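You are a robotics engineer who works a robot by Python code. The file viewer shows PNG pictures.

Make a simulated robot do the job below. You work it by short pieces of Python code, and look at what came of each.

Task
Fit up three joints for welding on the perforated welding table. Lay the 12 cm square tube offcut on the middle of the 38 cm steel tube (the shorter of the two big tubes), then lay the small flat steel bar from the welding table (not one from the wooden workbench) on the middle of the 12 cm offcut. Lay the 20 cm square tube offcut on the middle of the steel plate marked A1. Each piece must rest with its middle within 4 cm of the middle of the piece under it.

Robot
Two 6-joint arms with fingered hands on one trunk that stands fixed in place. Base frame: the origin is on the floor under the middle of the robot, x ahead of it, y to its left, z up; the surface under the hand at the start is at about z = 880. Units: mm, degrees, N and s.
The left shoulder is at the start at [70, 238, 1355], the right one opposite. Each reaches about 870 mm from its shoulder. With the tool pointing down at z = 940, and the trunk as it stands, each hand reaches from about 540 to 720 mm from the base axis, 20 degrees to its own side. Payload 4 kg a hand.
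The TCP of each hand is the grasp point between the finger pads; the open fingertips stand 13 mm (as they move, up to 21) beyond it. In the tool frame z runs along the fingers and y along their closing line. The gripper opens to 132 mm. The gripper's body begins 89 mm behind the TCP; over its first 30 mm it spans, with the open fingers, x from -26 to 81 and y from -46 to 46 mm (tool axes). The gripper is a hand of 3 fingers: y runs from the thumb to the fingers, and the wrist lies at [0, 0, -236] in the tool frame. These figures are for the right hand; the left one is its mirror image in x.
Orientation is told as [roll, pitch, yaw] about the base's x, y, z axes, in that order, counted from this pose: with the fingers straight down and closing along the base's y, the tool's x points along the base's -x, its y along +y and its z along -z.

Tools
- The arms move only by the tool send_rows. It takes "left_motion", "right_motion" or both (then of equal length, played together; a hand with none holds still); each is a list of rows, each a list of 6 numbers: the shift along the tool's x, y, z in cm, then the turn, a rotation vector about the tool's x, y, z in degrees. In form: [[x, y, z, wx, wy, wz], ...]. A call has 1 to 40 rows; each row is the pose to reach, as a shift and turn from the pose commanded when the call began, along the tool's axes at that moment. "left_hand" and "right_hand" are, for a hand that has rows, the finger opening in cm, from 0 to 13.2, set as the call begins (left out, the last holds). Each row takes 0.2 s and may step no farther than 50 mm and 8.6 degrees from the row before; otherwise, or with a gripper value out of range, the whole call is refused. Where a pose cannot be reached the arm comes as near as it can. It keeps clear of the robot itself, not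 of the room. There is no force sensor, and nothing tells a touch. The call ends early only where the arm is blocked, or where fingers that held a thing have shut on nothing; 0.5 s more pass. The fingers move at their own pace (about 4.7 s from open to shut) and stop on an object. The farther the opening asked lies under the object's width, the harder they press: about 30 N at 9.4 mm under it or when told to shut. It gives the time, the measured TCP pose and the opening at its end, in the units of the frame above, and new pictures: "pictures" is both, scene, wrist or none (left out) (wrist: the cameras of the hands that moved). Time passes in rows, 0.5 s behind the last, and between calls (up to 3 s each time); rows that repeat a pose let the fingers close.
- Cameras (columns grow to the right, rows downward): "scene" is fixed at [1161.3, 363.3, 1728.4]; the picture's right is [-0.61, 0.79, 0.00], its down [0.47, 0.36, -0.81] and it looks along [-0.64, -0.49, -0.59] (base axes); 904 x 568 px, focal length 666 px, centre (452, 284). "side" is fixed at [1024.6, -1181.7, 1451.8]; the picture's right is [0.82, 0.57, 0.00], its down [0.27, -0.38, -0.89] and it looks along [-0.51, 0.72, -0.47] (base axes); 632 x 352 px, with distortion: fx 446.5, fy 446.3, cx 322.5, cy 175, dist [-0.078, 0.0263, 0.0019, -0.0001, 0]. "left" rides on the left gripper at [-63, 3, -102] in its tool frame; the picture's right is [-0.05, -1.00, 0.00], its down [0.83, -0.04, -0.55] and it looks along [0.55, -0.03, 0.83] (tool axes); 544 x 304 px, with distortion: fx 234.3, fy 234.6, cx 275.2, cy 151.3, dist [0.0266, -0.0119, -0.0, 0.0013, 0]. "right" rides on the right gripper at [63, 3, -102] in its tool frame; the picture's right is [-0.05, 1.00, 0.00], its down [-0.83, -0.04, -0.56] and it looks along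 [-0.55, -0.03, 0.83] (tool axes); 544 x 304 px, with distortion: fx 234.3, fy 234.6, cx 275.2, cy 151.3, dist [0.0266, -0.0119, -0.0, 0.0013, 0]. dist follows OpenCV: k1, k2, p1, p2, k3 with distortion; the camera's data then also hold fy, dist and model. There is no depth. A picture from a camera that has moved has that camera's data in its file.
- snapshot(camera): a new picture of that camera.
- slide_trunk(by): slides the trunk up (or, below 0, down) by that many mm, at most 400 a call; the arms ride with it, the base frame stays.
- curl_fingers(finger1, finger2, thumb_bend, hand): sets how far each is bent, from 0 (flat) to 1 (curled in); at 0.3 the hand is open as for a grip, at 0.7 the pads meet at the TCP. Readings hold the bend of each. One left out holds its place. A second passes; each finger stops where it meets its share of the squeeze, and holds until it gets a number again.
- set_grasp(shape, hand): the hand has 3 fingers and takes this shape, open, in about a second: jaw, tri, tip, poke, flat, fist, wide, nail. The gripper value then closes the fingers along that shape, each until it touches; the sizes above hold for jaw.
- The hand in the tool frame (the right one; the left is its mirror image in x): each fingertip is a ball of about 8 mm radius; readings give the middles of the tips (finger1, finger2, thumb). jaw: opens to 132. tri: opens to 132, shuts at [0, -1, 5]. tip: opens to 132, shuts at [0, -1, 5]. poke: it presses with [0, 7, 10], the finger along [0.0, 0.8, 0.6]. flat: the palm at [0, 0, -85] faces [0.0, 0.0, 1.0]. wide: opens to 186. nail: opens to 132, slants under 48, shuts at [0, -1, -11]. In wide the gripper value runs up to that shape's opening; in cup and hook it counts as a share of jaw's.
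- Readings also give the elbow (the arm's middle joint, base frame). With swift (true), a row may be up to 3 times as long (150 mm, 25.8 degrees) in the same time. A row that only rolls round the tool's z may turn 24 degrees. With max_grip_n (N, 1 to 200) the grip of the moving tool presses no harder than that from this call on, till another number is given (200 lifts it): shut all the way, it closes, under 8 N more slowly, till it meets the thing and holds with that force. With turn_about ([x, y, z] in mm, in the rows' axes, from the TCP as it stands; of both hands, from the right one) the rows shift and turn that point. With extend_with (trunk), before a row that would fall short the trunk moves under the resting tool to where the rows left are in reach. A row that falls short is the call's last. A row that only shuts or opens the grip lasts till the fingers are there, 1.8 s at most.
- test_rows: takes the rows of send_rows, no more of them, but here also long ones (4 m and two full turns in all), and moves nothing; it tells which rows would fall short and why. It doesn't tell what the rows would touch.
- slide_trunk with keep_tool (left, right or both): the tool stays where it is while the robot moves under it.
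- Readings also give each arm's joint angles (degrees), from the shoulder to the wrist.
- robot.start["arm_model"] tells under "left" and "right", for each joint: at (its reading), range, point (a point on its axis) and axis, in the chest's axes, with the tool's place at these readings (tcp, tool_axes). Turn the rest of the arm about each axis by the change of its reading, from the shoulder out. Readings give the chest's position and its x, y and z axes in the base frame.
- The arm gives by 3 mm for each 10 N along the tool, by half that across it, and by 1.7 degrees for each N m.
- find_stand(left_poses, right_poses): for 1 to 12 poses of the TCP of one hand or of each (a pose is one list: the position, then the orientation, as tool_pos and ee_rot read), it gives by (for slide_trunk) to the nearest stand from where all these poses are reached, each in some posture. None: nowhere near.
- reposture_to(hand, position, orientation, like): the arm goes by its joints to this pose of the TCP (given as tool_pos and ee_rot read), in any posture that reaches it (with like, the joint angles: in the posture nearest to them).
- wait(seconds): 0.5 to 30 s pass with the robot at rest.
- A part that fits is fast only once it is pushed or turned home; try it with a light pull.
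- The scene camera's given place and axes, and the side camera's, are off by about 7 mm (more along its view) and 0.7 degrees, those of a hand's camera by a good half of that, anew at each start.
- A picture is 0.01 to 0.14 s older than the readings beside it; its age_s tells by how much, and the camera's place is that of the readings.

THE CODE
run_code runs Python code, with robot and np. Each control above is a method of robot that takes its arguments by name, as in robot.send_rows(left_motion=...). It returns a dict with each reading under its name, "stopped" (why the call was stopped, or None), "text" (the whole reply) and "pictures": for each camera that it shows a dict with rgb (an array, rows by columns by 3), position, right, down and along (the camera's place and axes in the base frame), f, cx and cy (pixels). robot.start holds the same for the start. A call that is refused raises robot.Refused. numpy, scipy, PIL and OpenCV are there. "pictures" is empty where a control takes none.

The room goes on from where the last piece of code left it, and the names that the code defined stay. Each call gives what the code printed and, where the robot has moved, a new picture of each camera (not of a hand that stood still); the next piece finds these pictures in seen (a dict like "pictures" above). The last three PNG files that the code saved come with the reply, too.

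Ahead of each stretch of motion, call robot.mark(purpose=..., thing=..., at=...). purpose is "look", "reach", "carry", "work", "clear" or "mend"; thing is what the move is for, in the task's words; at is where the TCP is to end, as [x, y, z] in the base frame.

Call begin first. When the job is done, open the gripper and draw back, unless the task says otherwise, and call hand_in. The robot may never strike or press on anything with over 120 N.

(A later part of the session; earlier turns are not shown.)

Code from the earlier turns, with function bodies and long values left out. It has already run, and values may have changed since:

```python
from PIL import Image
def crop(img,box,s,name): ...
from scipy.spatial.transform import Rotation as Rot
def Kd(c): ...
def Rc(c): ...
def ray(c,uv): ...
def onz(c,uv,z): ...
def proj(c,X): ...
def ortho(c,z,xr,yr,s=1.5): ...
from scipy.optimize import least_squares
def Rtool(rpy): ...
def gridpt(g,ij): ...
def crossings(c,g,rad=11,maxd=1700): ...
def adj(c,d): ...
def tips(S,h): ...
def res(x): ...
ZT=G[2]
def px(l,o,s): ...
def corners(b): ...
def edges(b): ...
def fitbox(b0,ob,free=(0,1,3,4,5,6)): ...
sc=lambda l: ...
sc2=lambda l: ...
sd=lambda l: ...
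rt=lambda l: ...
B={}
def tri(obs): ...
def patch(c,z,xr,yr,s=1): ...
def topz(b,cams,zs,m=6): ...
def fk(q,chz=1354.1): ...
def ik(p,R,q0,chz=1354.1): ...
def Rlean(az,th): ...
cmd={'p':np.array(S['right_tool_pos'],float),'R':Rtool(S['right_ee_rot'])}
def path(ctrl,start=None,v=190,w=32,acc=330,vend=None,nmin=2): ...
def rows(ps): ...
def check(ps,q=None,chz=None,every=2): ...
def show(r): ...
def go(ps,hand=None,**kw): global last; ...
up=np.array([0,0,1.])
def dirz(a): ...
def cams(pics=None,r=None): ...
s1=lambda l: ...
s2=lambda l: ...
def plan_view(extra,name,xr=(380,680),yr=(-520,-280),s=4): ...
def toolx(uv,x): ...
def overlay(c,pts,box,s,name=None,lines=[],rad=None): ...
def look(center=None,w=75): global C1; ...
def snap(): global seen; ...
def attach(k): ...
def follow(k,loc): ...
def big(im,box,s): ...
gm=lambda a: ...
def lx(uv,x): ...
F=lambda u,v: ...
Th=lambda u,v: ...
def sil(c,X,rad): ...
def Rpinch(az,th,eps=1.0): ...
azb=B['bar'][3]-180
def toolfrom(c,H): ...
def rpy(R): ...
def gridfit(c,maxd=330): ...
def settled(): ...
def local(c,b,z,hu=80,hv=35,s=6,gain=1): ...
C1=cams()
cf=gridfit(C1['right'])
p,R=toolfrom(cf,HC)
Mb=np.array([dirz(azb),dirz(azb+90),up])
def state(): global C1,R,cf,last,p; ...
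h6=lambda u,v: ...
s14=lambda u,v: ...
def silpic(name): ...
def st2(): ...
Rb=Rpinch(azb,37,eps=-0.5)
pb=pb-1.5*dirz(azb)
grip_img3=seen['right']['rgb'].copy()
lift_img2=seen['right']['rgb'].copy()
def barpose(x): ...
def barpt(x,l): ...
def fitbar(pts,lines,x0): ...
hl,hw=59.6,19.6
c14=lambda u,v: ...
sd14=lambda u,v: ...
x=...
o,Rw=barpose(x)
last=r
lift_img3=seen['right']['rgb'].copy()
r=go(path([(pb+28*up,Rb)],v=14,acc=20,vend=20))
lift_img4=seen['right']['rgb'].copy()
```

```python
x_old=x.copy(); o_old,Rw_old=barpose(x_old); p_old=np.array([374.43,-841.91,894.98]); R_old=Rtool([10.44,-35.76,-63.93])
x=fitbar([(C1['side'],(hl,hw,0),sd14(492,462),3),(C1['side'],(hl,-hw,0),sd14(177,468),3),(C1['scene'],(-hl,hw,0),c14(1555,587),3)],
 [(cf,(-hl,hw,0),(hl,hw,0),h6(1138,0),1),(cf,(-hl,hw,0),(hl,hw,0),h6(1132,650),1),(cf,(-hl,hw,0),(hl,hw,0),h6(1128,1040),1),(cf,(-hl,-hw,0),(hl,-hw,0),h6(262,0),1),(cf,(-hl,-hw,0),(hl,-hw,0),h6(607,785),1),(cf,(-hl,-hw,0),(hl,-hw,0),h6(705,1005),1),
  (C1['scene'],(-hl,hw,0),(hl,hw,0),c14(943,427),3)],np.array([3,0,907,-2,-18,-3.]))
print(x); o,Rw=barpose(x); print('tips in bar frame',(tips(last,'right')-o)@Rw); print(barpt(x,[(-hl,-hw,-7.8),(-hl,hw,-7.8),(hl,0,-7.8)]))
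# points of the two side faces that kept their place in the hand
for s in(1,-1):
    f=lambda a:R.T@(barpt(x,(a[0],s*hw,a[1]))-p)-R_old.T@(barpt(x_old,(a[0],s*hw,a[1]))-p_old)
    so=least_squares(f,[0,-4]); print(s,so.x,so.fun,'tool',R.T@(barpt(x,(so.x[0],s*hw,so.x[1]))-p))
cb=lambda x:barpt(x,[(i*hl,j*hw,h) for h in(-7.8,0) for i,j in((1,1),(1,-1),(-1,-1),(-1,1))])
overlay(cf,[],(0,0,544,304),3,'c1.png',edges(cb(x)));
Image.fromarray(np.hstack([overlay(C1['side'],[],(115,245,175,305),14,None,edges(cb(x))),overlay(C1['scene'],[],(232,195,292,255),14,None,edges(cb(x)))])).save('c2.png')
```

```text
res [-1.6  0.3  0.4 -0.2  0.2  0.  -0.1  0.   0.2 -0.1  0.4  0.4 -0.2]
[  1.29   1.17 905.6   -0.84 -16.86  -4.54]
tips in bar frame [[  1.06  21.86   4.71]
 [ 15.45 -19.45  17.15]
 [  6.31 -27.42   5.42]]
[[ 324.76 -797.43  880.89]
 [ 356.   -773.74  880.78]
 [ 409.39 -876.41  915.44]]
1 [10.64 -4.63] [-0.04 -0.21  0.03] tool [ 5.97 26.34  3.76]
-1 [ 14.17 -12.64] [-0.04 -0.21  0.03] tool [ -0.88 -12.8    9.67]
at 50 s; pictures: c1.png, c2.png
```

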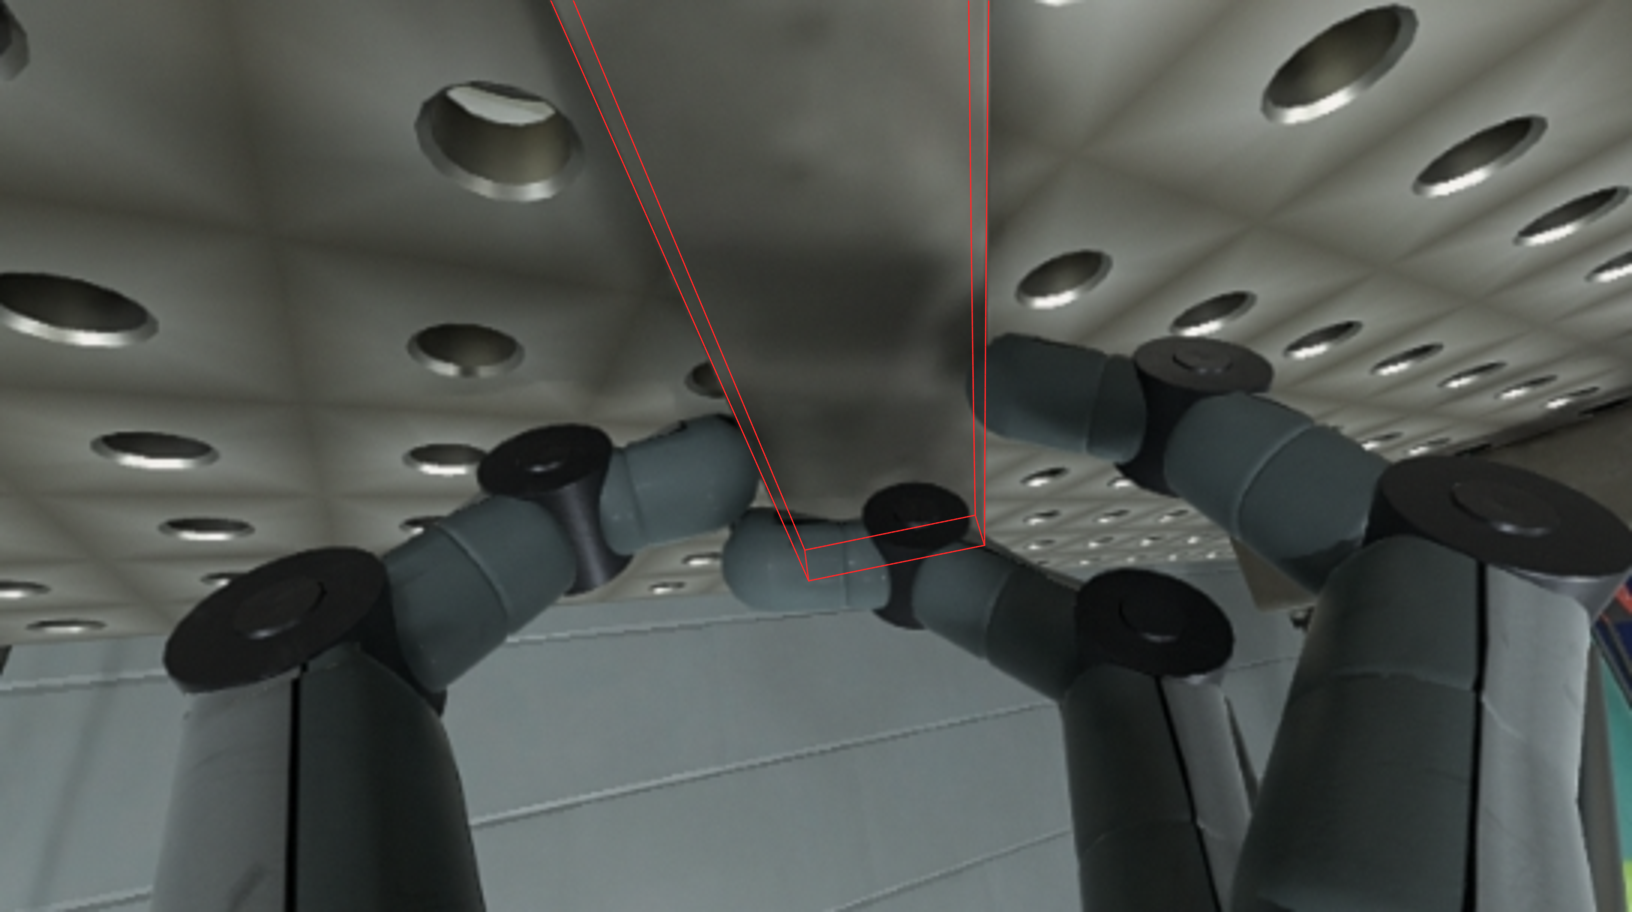

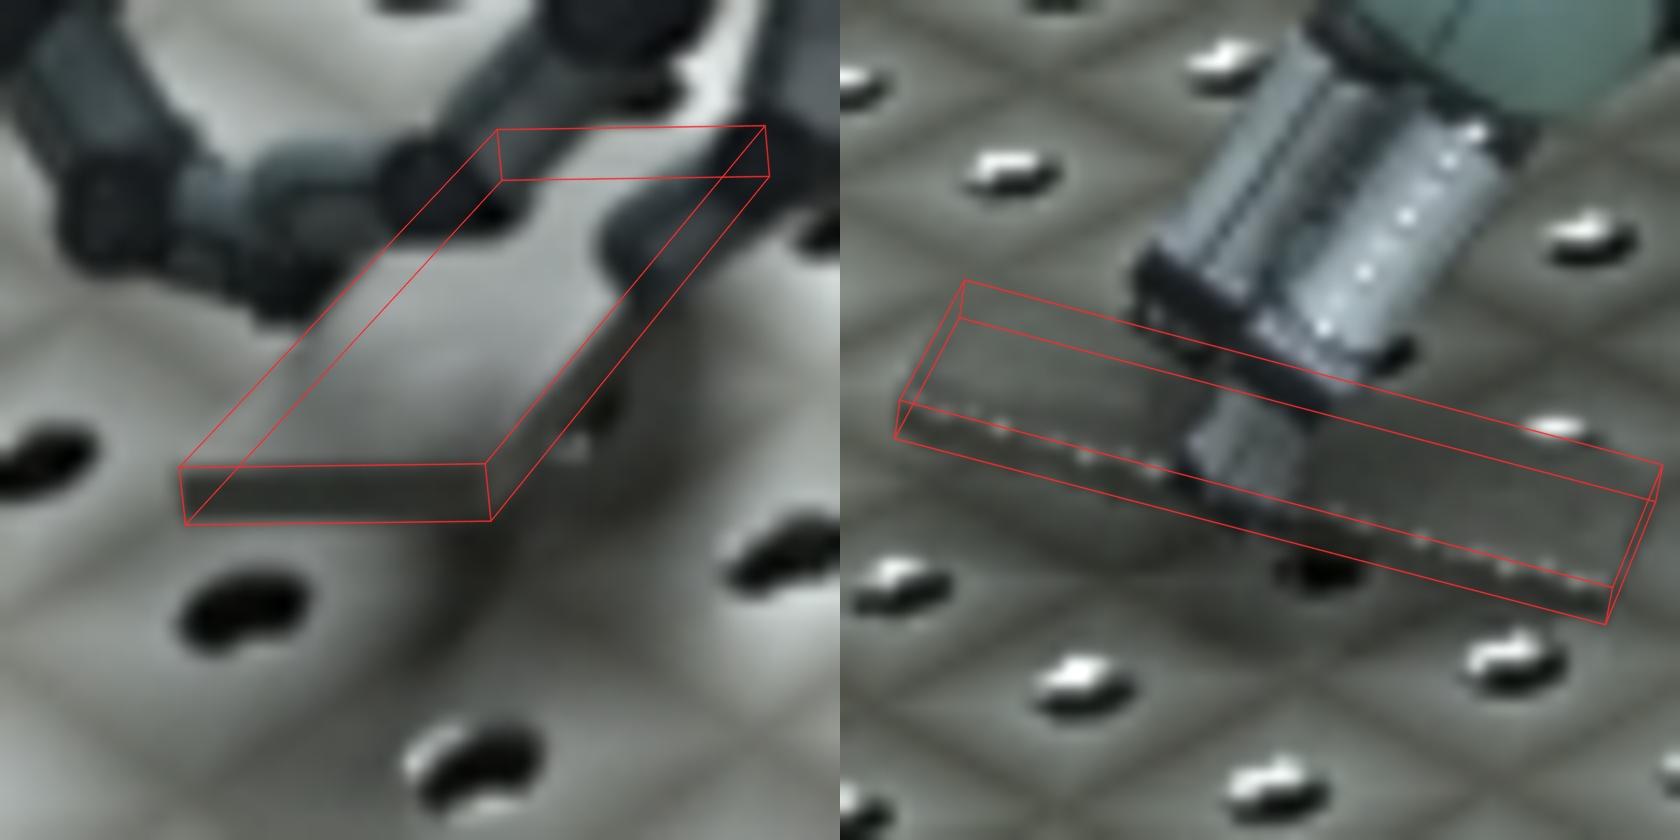

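```python
NB=np.array([0,-0.5,-2.5])  # bar's underside middle in the tool frame, three-nail grip
for chz in(1354,1300,1260,1220):
    for az_ in(0,8,15):
        for th in np.arange(18,36,1.):
            R_=Rlean(az_,th); p_=np.array([765,-428,986.5])-R_@NB; q,e=ik(p_,R_,[60,19,0,35,-158,65,70],chz); pts=fk(q,chz)[2]; Rr=np.linalg.norm(pts[5]-pts[1])
            if e<0.1 and Rr<634.5 and q[4]>-163: print(chz,az_,th,q.round(0),round(Rr)); break
for chz in(1354,1290,1260):
  for xy,az_ in(((400,-760),-45),((430,-710),-40),((470,-640),-30),((560,-540),-10),((650,-460),0)):
    for z in(881,1020):
        R_=Rlean(az_,0); p_=np.r_[xy,z]-R_@NB; q,e=ik(p_,R_,[20,45,0,50,-120,80,90],chz); pts=fk(q,chz)[2]; print(chz,xy,z,q.round(0),round(e,1),np.linalg.norm(pts[5]-pts[1]).round(0),pts[3].round(0))
```

```text
1354 0 29.0 [  61.   18.    0.   26. -162.   60.   71.] 633
1354 8 31.0 [  61.   20.    0.   25. -156.   60.   60.] 634
1354 15 35.0 [  59.   21.    0.   26. -147.   59.   49.] 633
1300 0 29.0 [  60.   19.    0.   38. -163.   71.   74.] 621
1300 8 27.0 [  66.   19.    0.   26. -160.   69.   63.] 633
1300 15 29.0 [  66.   21.    0.   24. -155.   68.   53.] 634
1260 0 30.0 [  60.   20.    0.   44. -163.   76.   76.] 612
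1260 8 25.0 [  71.   19.    0.   25. -163.   75.   64.] 634
1260 15 27.0 [  71.   21.    0.   25. -158.   74.   55.] 634
1220 0 31.0 [  62.   20.    0.   48. -163.   80.   76.] 606
1220 8 26.0 [  71.   20.    0.   32. -163.   80.   65.] 628
1220 15 26.0 [  75.   20.    0.   25. -160.   79.   56.] 634
1354 (400, -760) 881 [  45.   52.    0.   11. -144.   71.   81.] 19.2 639.0 [ 230. -491. 1237.]
1354 (400, -760) 1020 [  41.   61.    0.   34. -139.   94.   88.] 0.0 626.0 [ 197. -517. 1256.]
1354 (430, -710) 881 [  48.   48.    0.   11. -149.   72.   80.] 1.2 639.0 [ 251. -475. 1234.]
1354 (430, -710) 1020 [  32.   60.    0.   50. -133.   97.   96.] 0.0 602.0 [ 182. -514. 1233.]
1354 (470, -640) 881 [  31.   44.    0.   42. -143.   84.   88.] 0.0 616.0 [ 215. -461. 1174.]
1354 (470, -640) 1020 [  30.   54.    0.   62. -134.  102.   97.] 0.0 576.0 [ 191. -498. 1208.]
1354 (560, -540) 881 [  43.   31.    0.   36. -158.   84.   76.] 0.0 623.0 [ 282. -401. 1174.]
1354 (560, -540) 1020 [  44.   36.    0.   59. -154.  107.   81.] 0.0 584.0 [ 271. -427. 1189.]
1354 (650, -460) 881 [  54.   21.    0.   23. -164.   77.   69.] 30.9 635.0 [ 330. -355. 1205.]
1354 (650, -460) 1020 [  56.   24.    0.   43. -164.  100.   73.] 20.0 613.0 [ 331. -367. 1217.]
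1290 (400, -760) 881 [  53.   55.    0.   11. -150.   78.   80.] 2.7 639.0 [ 236. -499. 1202.]
1290 (400, -760) 1020 [  45.   64.    0.   39. -140.  102.   90.] 0.0 619.0 [ 192. -524. 1211.]
1290 (430, -710) 881 [  33.   54.    0.   39. -137.   88.   91.] 0.0 619.0 [ 198. -497. 1149.]
1290 (430, -710) 1020 [  37.   62.    0.   53. -133.  105.   97.] 0.0 595.0 [ 183. -522. 1190.]
1290 (470, -640) 881 [  28.   49.    0.   54. -138.   93.   94.] 0.0 594.0 [ 196. -481. 1121.]
1290 (470, -640) 1020 [  36.   57.    0.   65. -134.  110.   98.] 0.0 568.0 [ 197. -506. 1165.]
1290 (560, -540) 881 [  41.   34.    0.   50. -155.   96.   79.] 0.0 602.0 [ 269. -415. 1109.]
1290 (560, -540) 1020 [  49.   37.    0.   62. -154.  115.   81.] 0.0 577.0 [ 282. -433. 1146.]
1290 (650, -460) 881 [  54.   23.    0.   34. -164.   89.   71.] 23.1 626.0 [ 328. -361. 1143.]
1290 (650, -460) 1020 [  60.   25.    0.   48. -164.  108.   74.] 21.5 605.0 [ 337. -371. 1171.]
1260 (400, -760) 881 [  45.   57.    0.   24. -144.   86.   85.] 0.0 635.0 [ 214. -507. 1159.]
1260 (400, -760) 1020 [  49.   64.    0.   40. -142.  106.   89.] 0.0 618.0 [ 196. -526. 1191.]
1260 (430, -710) 881 [  32.   56.    0.   44. -135.   92.   93.] 0.0 611.0 [ 189. -505. 1125.]
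1260 (430, -710) 1020 [  41.   63.    0.   54. -135.  109.   96.] 0.0 594.0 [ 188. -523. 1170.]
1260 (470, -640) 881 [  29.   52.    0.   58. -136.   97.   95.] 0.0 586.0 [ 192. -488. 1100.]
1260 (470, -640) 1020 [  39.   57.    0.   66. -135.  114.   98.] 0.0 567.0 [ 204. -507. 1145.]
1260 (560, -540) 881 [  42.   35.    0.   54. -154.  100.   80.] 0.0 594.0 [ 268. -420. 1084.]
1260 (560, -540) 1020 [  53.   37.    0.   59. -156.  115.   80.] 15.4 584.0 [ 292. -432. 1132.]
1260 (650, -460) 881 [  55.   23.    0.   38. -164.   94.   72.] 21.2 621.0 [ 329. -363. 1115.]
1260 (650, -460) 1020 [  62.   25.    0.   50. -164.  112.   74.] 23.5 602.0 [ 341. -373. 1151.]
at 50 s; pictures: none, as the robot has not moved
```

```python
MP=np.array([5.75,4.6,-9.3]); t0=cmd['p']+cmd['R']@MP; print(t0)
def about(ps,M): return [(p_-R_@M,R_) for p_,R_ in ps]
ta=np.r_[t0[:2],892.0]; tb=np.array([456,-664,891.8])
m=about(path([(ta,Rpinch(azb,37,-1.5)),(ta+(tb-ta)*0.12,Rpinch(azb+1.5,33,-1.5)),(tb,Rpinch(-35,0,-1.5))],start=(t0,cmd['R']),v=75,w=18,acc=28,vend=90),MP)
q=check(m); t=robot.test_rows(right_motion=rows(m))['text']; print(t); print(np.array([p_+R_@MP for p_,R_ in m]).round(1)[:9])
assert 'every row' in t
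robot.mark(purpose="mend",thing="small flat steel bar",at=m[-1][0].round(1).tolist())
r=go(m)
B['bar'][:4]=[*tb[:2],ZT,145]; azb=-35; Mb=np.array([dirz(azb),dirz(azb+90),up])
state(); look(w=45)
```

```text
[ 372.73 -831.68  913.11]
0 [ 375. -842.  906.] [ -11.   67.    0.   50. -107.   30.  115.] 0.0 elbow [  75. -532. 1225.] R 602.0
2 [ 375. -841.  898.] [  -9.   65.    0.   48. -107.   30.  112.] 0.0 elbow [  79. -528. 1217.] R 606.0
4 [ 378. -836.  888.] [  -6.   63.    0.   46. -107.   32.  109.] 0.0 elbow [  85. -524. 1208.] R 609.0
6 [ 386. -821.  886.] [  -4.   63.    0.   47. -109.   36.  110.] 0.0 elbow [  89. -523. 1208.] R 607.0
8 [ 395. -802.  886.] [  -2.   63.    0.   49. -112.   42.  110.] 0.0 elbow [  96. -522. 1206.] R 604.0
10 [ 406. -779.  885.] [   3.   61.    0.   49. -116.   50.  109.] 0.0 elbow [ 108. -518. 1201.] R 604.0
12 [ 418. -753.  884.] [  10.   58.    0.   48. -121.   59.  108.] 0.0 elbow [ 128. -510. 1194.] R 606.0
14 [ 431. -726.  884.] [  17.   55.    0.   45. -126.   68.  105.] 0.0 elbow [ 153. -500. 1188.] R 611.0
16 [ 443. -700.  883.] [  26.   51.    0.   40. -133.   75.  102.] 0.0 elbow [ 185. -487. 1187.] R 618.0
18 [ 453. -679.  882.] [  33.   48.    0.   34. -138.   79.   99.] 0.0 elbow [ 212. -476. 1191.] R 626.0
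20 [ 457. -671.  882.] [  36.   47.    0.   31. -141.   80.   97.] 0.0 elbow [ 224. -471. 1195.] R 629.0
every row is in reach
right fingertips at the last pose, as now bent (base frame): [[470.0, -643.0, 891.0], [458.0, -686.0, 899.0], [443.0, -684.0, 892.0]]
[[ 372.7 -831.6  910.6]
 [ 372.8 -831.4  907.1]
 [ 373.1 -830.8  902.6]
 [ 374.  -829.2  897.3]
 [ 376.  -825.   892.7]
 [ 379.4 -818.2  892. ]
 [ 383.3 -810.3  892. ]
 [ 387.7 -801.6  892. ]
 [ 392.5 -791.8  892. ]]
clock: 51.8
left_tool_pos: [411.7, 360.8, 1113.1]
left_ee_rot: [0.0, 0.0, 0.0]
left_gripper_width: 131.9
left_shape: jaw
left_bend: [0.3, 0.3, 0.3]
left_fingertips: [[-12.4, 73.2, 4.9], [12.1, 74.1, 4.7], [-0.4, -74.4, 3.8]]
left_joint angles: [-23.4, 136.4, 0.0, 121.9, -60.7, 46.6, -59.9]
left_elbow: [191.4, 458.2, 1552.6]
right_tool_pos: [377.7, -837.5, 892.6]
right_ee_rot: [11.3, -34.5, -63.8]
right_gripper_width: 0.0
right_shape: nail
right_bend: [0.77, 0.79, 0.86]
right_fingertips: [[11.9, 4.7, -13.0], [-11.9, -0.4, -15.7], [0.2, -6.2, -10.5]]
right_joint angles: [-7.7, 64.4, 0.0, 47.2, -107.0, 30.8, 110.6]
right_elbow: [78.4, -526.8, 1215.5]
right joints allow a turn about the tool's z of: [60.0, -280.0]
trunk travel left (down, up): [-801.0, 139.0]
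chest position: [1.2, -1.3, 1354.9]
chest axes: [[1.0, 0.0, -0.0015], [0.0, 1.0, 0.0004], [0.0015, -0.0004, 1.0]]
stopped in row 5 (right hand): the held thing left the tool; the commanded pose is now the measured one
stopped stopped in row 5 (right hand): the held thing left the tool; the commanded pose is now the measured one clock 51.8 chest z 1354.9
tool_pos [377.7, -837.5, 892.6]
ee_rot [11.3, -34.5, -63.8]
gripper_width 0.0
bend [0.77, 0.79, 0.86]
fingertips [[11.9, 4.7, -13.0], [-11.9, -0.4, -15.7], [0.2, -6.2, -10.5]]
joint angles [-7.7, 64.4, 0.0, 47.2, -107.0, 30.8, 110.6]
elbow [78.4, -526.8, 1215.5]
err [0. 0. 0.] [0. 0. 0.]
settled [ 377.98 -836.75  892.19] [ 11.32 -34.64 -63.82] err [ 0.28  0.75 -0.41]
8 crossings; corr [-2.12 -1.32 -0.45 -0.14 -0.    0.09] res 0.13761551013863027
by grid [ 376.   -838.09  891.96] [ 11.25 -34.77 -63.69]
[[  19.91 -178.24  896.4 ]
 [  33.58 -192.02  911.33]
 [  25.73 -193.05  899.31]]
at 52 s; pictures: scene, right, side, c1.png, c2.png, c3.png
```

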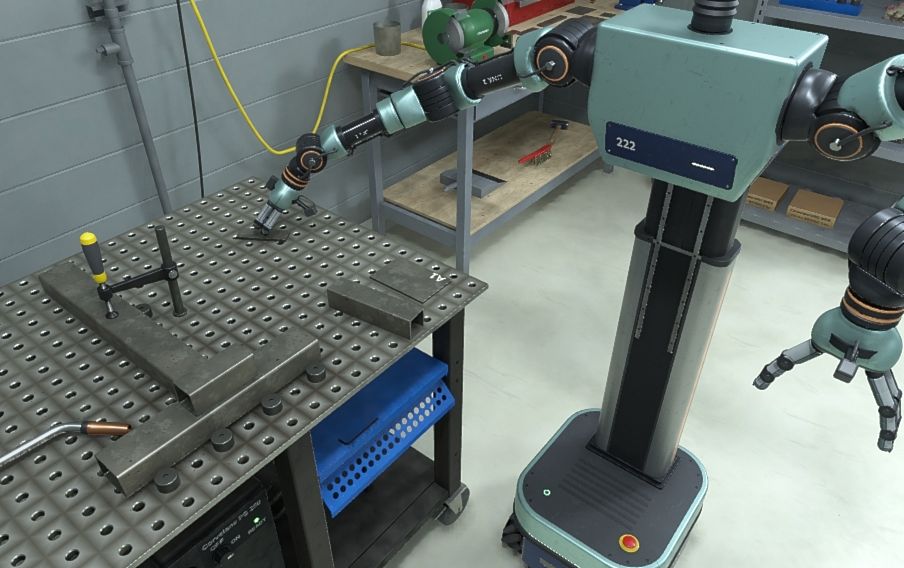

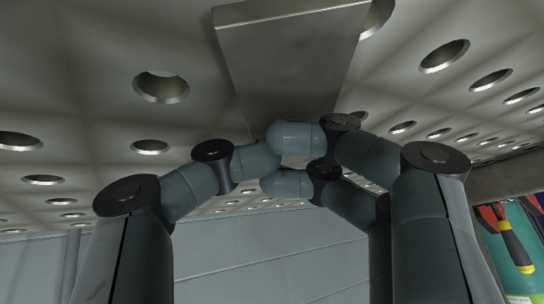

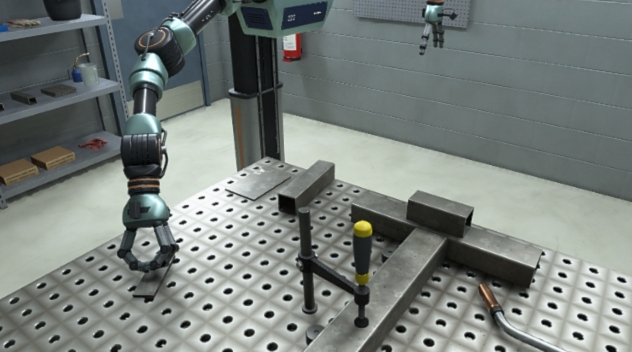

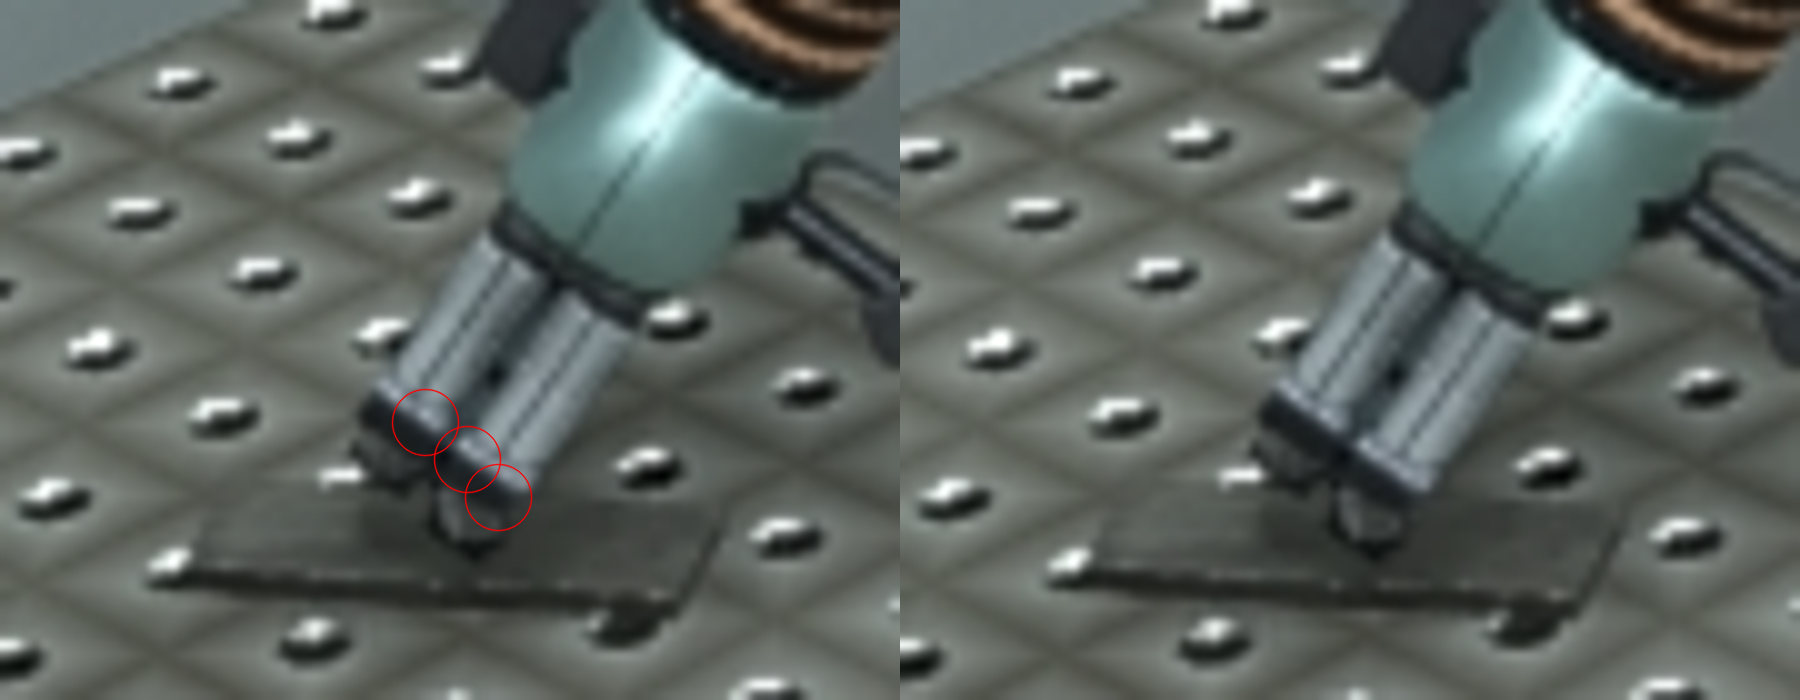

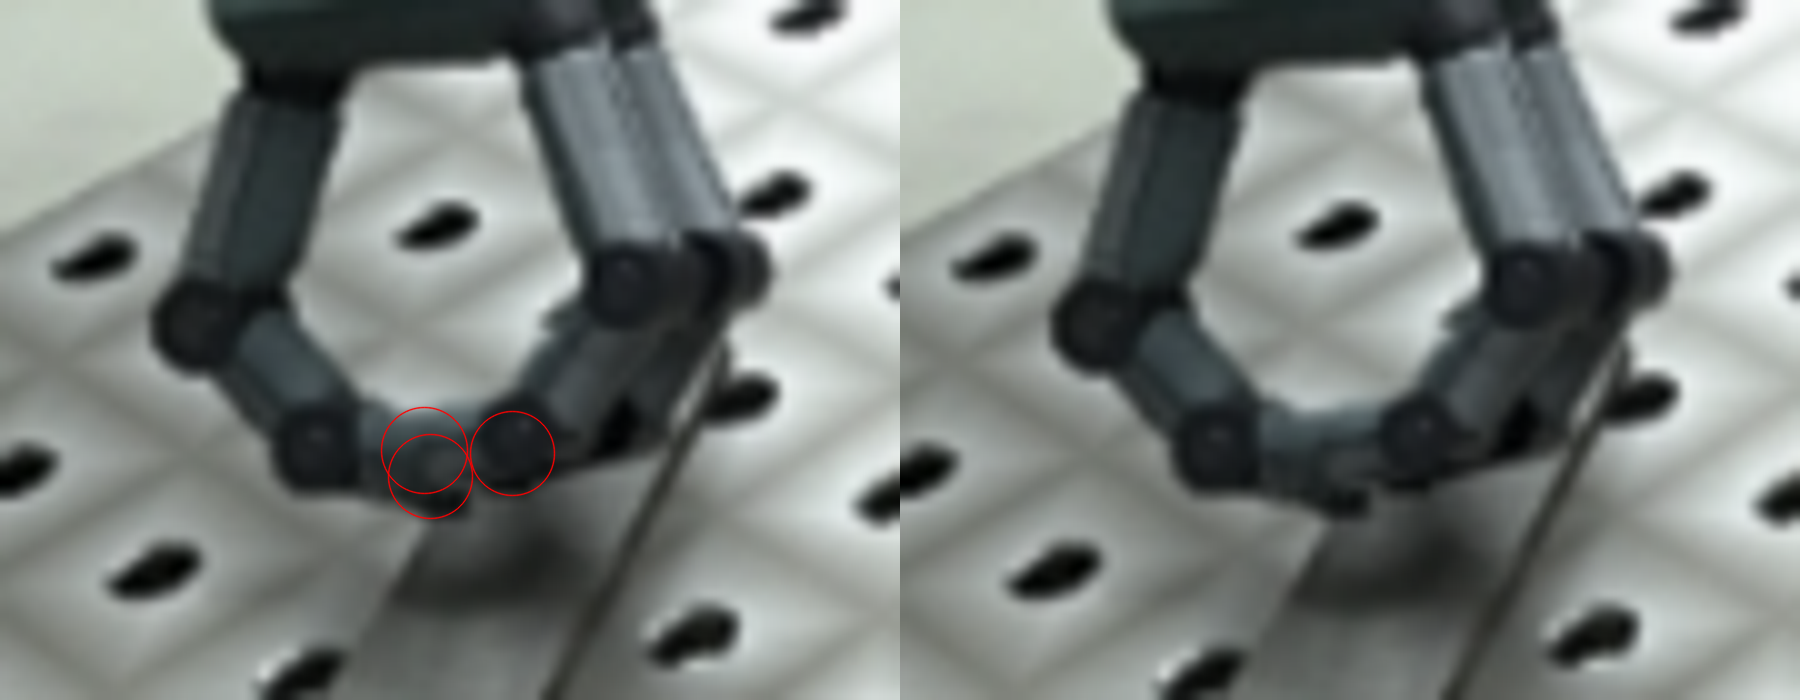

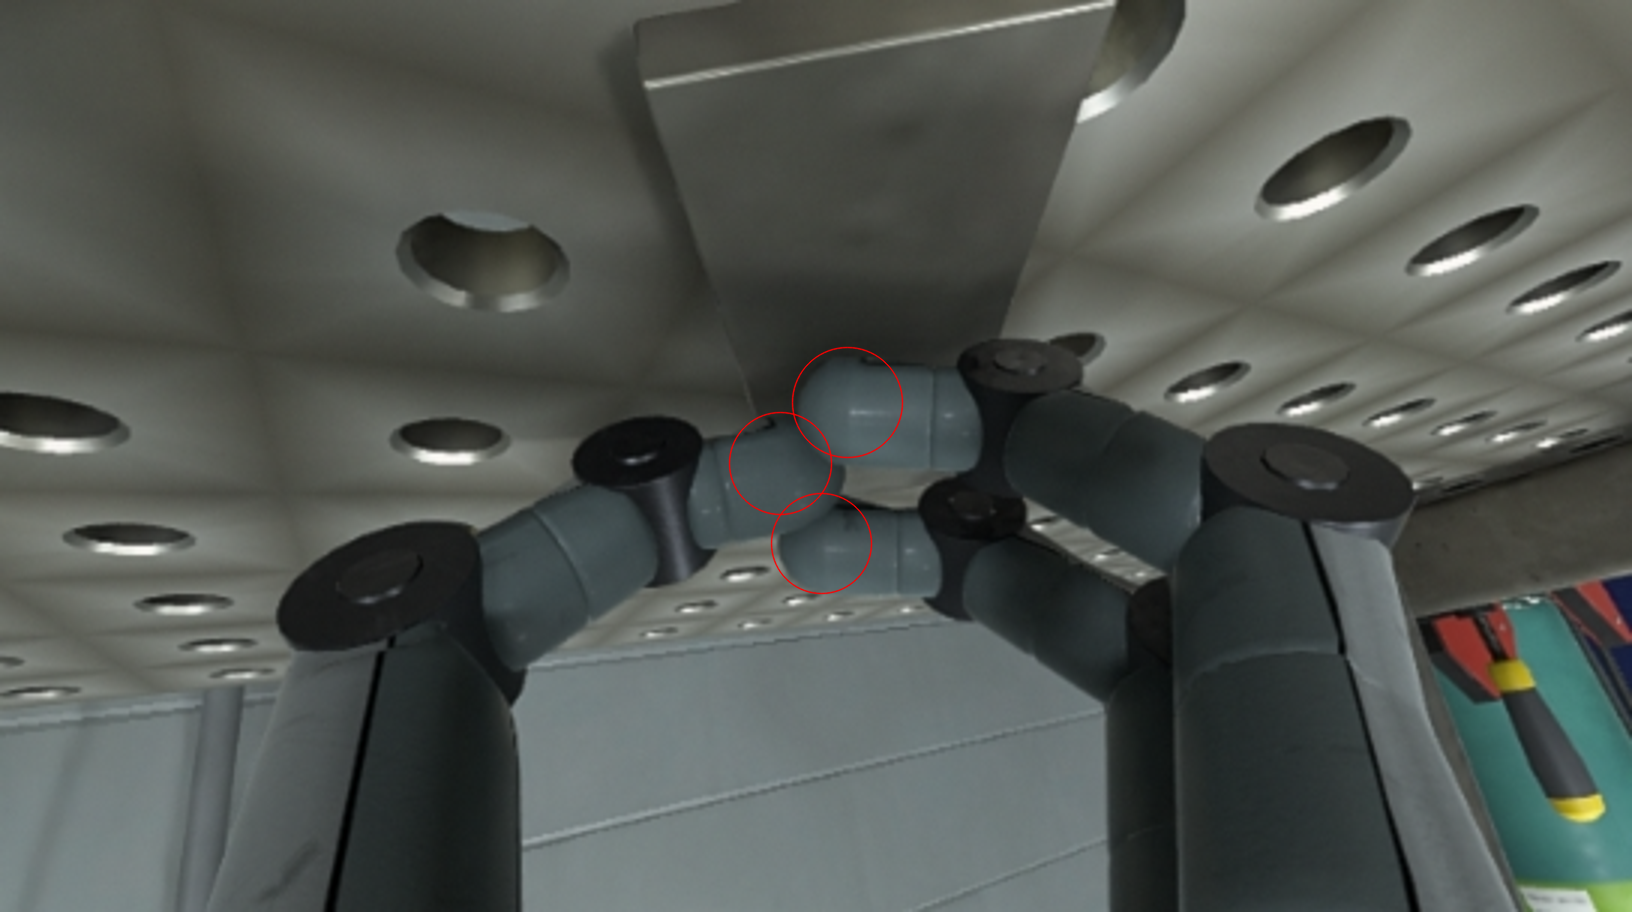

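```python
e=onz(cf,rt([(647,90),(1113,5),(756,412),(1003,335)]),888.5); print(e)
d=(e[2]-e[0])/np.linalg.norm(e[2]-e[0])+(e[3]-e[1])/np.linalg.norm(e[3]-e[1]); azb=np.degrees(np.arctan2(d[1],d[0])); 
B['bar'][:4]=[*(e[:2].mean(0)+59.4*dirz(azb))[:2],ZT,azb+180]; Mb=np.array([dirz(azb),dirz(azb+90),up]); print(B['bar'],azb)
def locpic(name): Image.fromarray(np.hstack([local(c,B['bar'],888.5,gain=g) for c,g in((cf,2.0),(C1['side'],1.2),(C1['scene'],1.8))])).save(name)
locpic('c1.png')
print(robot.test_rows(right_motion=[[0,0,0,0,0,0]])['text'], cmd['p']+np.array(last['right_fingertips'])@cmd['R'].T, p+np.array(last['right_fingertips'])@R.T)
```

```text
[[ 331.81 -788.07  888.5 ]
 [ 364.45 -767.04  888.5 ]
 [ 365.78 -840.72  888.5 ]
 [ 393.53 -810.56  888.5 ]]
[ 380.73 -827.2   880.69  123.29  119.7    39.5     7.8 ] -56.70853015049983
every row is in reach
right fingertips at the last pose, as now bent (base frame): [[372.0, -821.0, 896.0], [376.0, -841.0, 910.0], [368.0, -837.0, 899.0]] [[ 371.8  -820.84  897.12]
 [ 375.09 -840.05  911.96]
 [ 368.05 -836.33  899.97]] [[ 370.08 -821.42  896.4 ]
 [ 373.37 -840.55  911.33]
 [ 366.35 -836.9   899.31]]
at 52 s; pictures: scene, side, c1.png
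```

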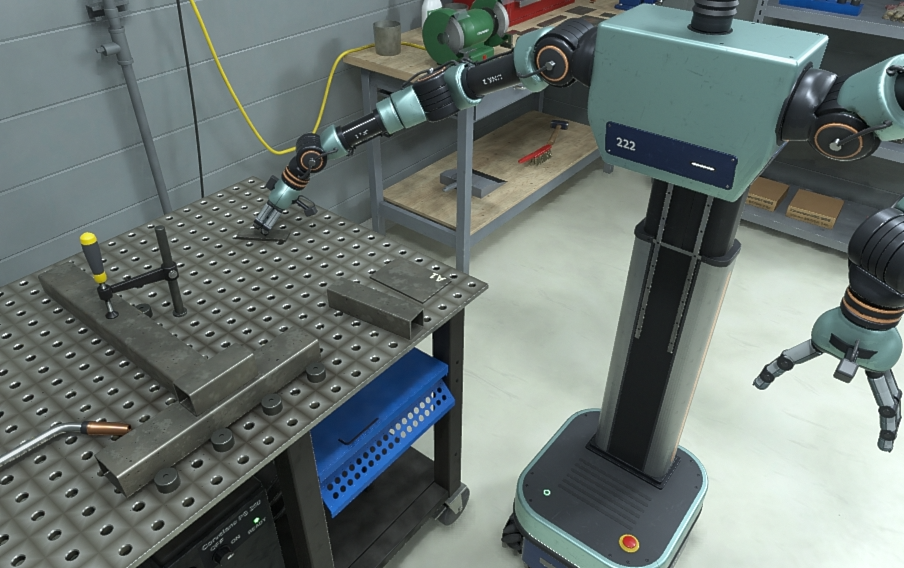

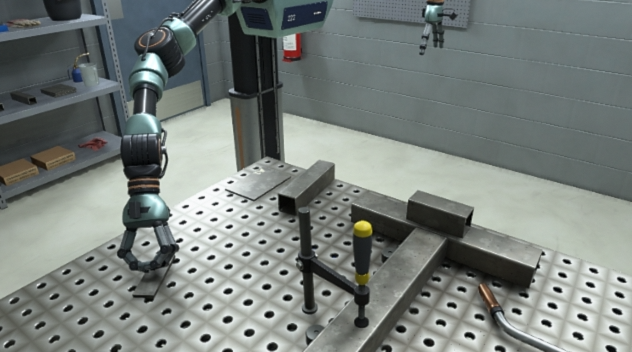

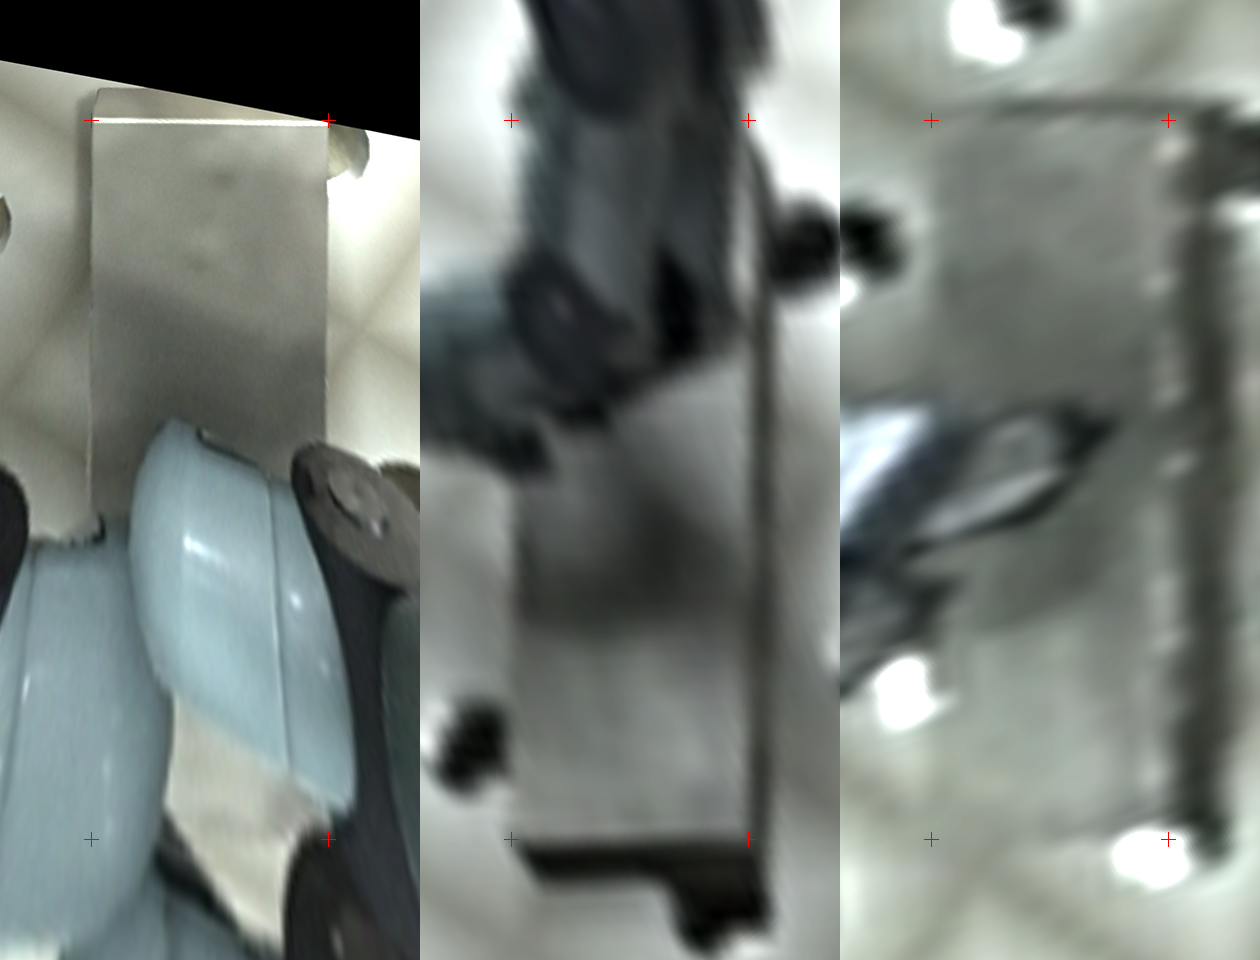

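```python
import inspect
print(cmd, B, azb, Mb)
print(last['text'])
look()
```

```text
{'p': array([ 377.7, -837.5,  892.6]), 'R': array([[-0.36,  0.83,  0.42],
       [ 0.74,  0.53, -0.41],
       [-0.57,  0.16, -0.81]])} {'o12': array([ 779.9 , -427.99,  938.8 ,   -0.12,  120.72,   47.7 ,   47.7 ]), 'o20': array([ 435.01, -408.44,  883.  ,   97.65,  200.34,   47.7 ,   47.7 ]), 'plate': array([ 295.83, -437.88,  883.  ,   90.97,  149.04,   97.27,    4.  ]), 'bar': array([ 380.73, -827.2 ,  880.69,  123.29,  119.7 ,   39.5 ,    7.8 ]), 't38': array([ 787. , -428.5,  883. ,   -0.1,  384. ,   66. ,   53.6])} -56.70853015049983 [[ 0.55 -0.84  0.  ]
 [ 0.84  0.55  0.  ]
 [ 0.    0.    1.  ]]
clock: 51.8
left_tool_pos: [411.7, 360.8, 1113.1]
left_ee_rot: [0.0, 0.0, 0.0]
left_gripper_width: 131.9
left_shape: jaw
left_bend: [0.3, 0.3, 0.3]
left_fingertips: [[-12.4, 73.2, 4.9], [12.1, 74.1, 4.7], [-0.4, -74.4, 3.8]]
left_joint angles: [-23.4, 136.4, 0.0, 121.9, -60.7, 46.6, -59.9]
left_elbow: [191.4, 458.2, 1552.6]
right_tool_pos: [377.7, -837.5, 892.6]
right_ee_rot: [11.3, -34.5, -63.8]
right_gripper_width: 0.0
right_shape: nail
right_bend: [0.77, 0.79, 0.86]
right_fingertips: [[11.9, 4.7, -13.0], [-11.9, -0.4, -15.7], [0.2, -6.2, -10.5]]
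right_joint angles: [-7.7, 64.4, 0.0, 47.2, -107.0, 30.8, 110.6]
right_elbow: [78.4, -526.8, 1215.5]
right joints allow a turn about the tool's z of: [60.0, -280.0]
trunk travel left (down, up): [-801.0, 139.0]
chest position: [1.2, -1.3, 1354.9]
chest axes: [[1.0, 0.0, -0.0015], [0.0, 1.0, 0.0004], [0.0015, -0.0004, 1.0]]
stopped in row 5 (right hand): the held thing left the tool; the commanded pose is now the measured one
at 52 s; pictures: c1.png, c2.png, c3.png
```

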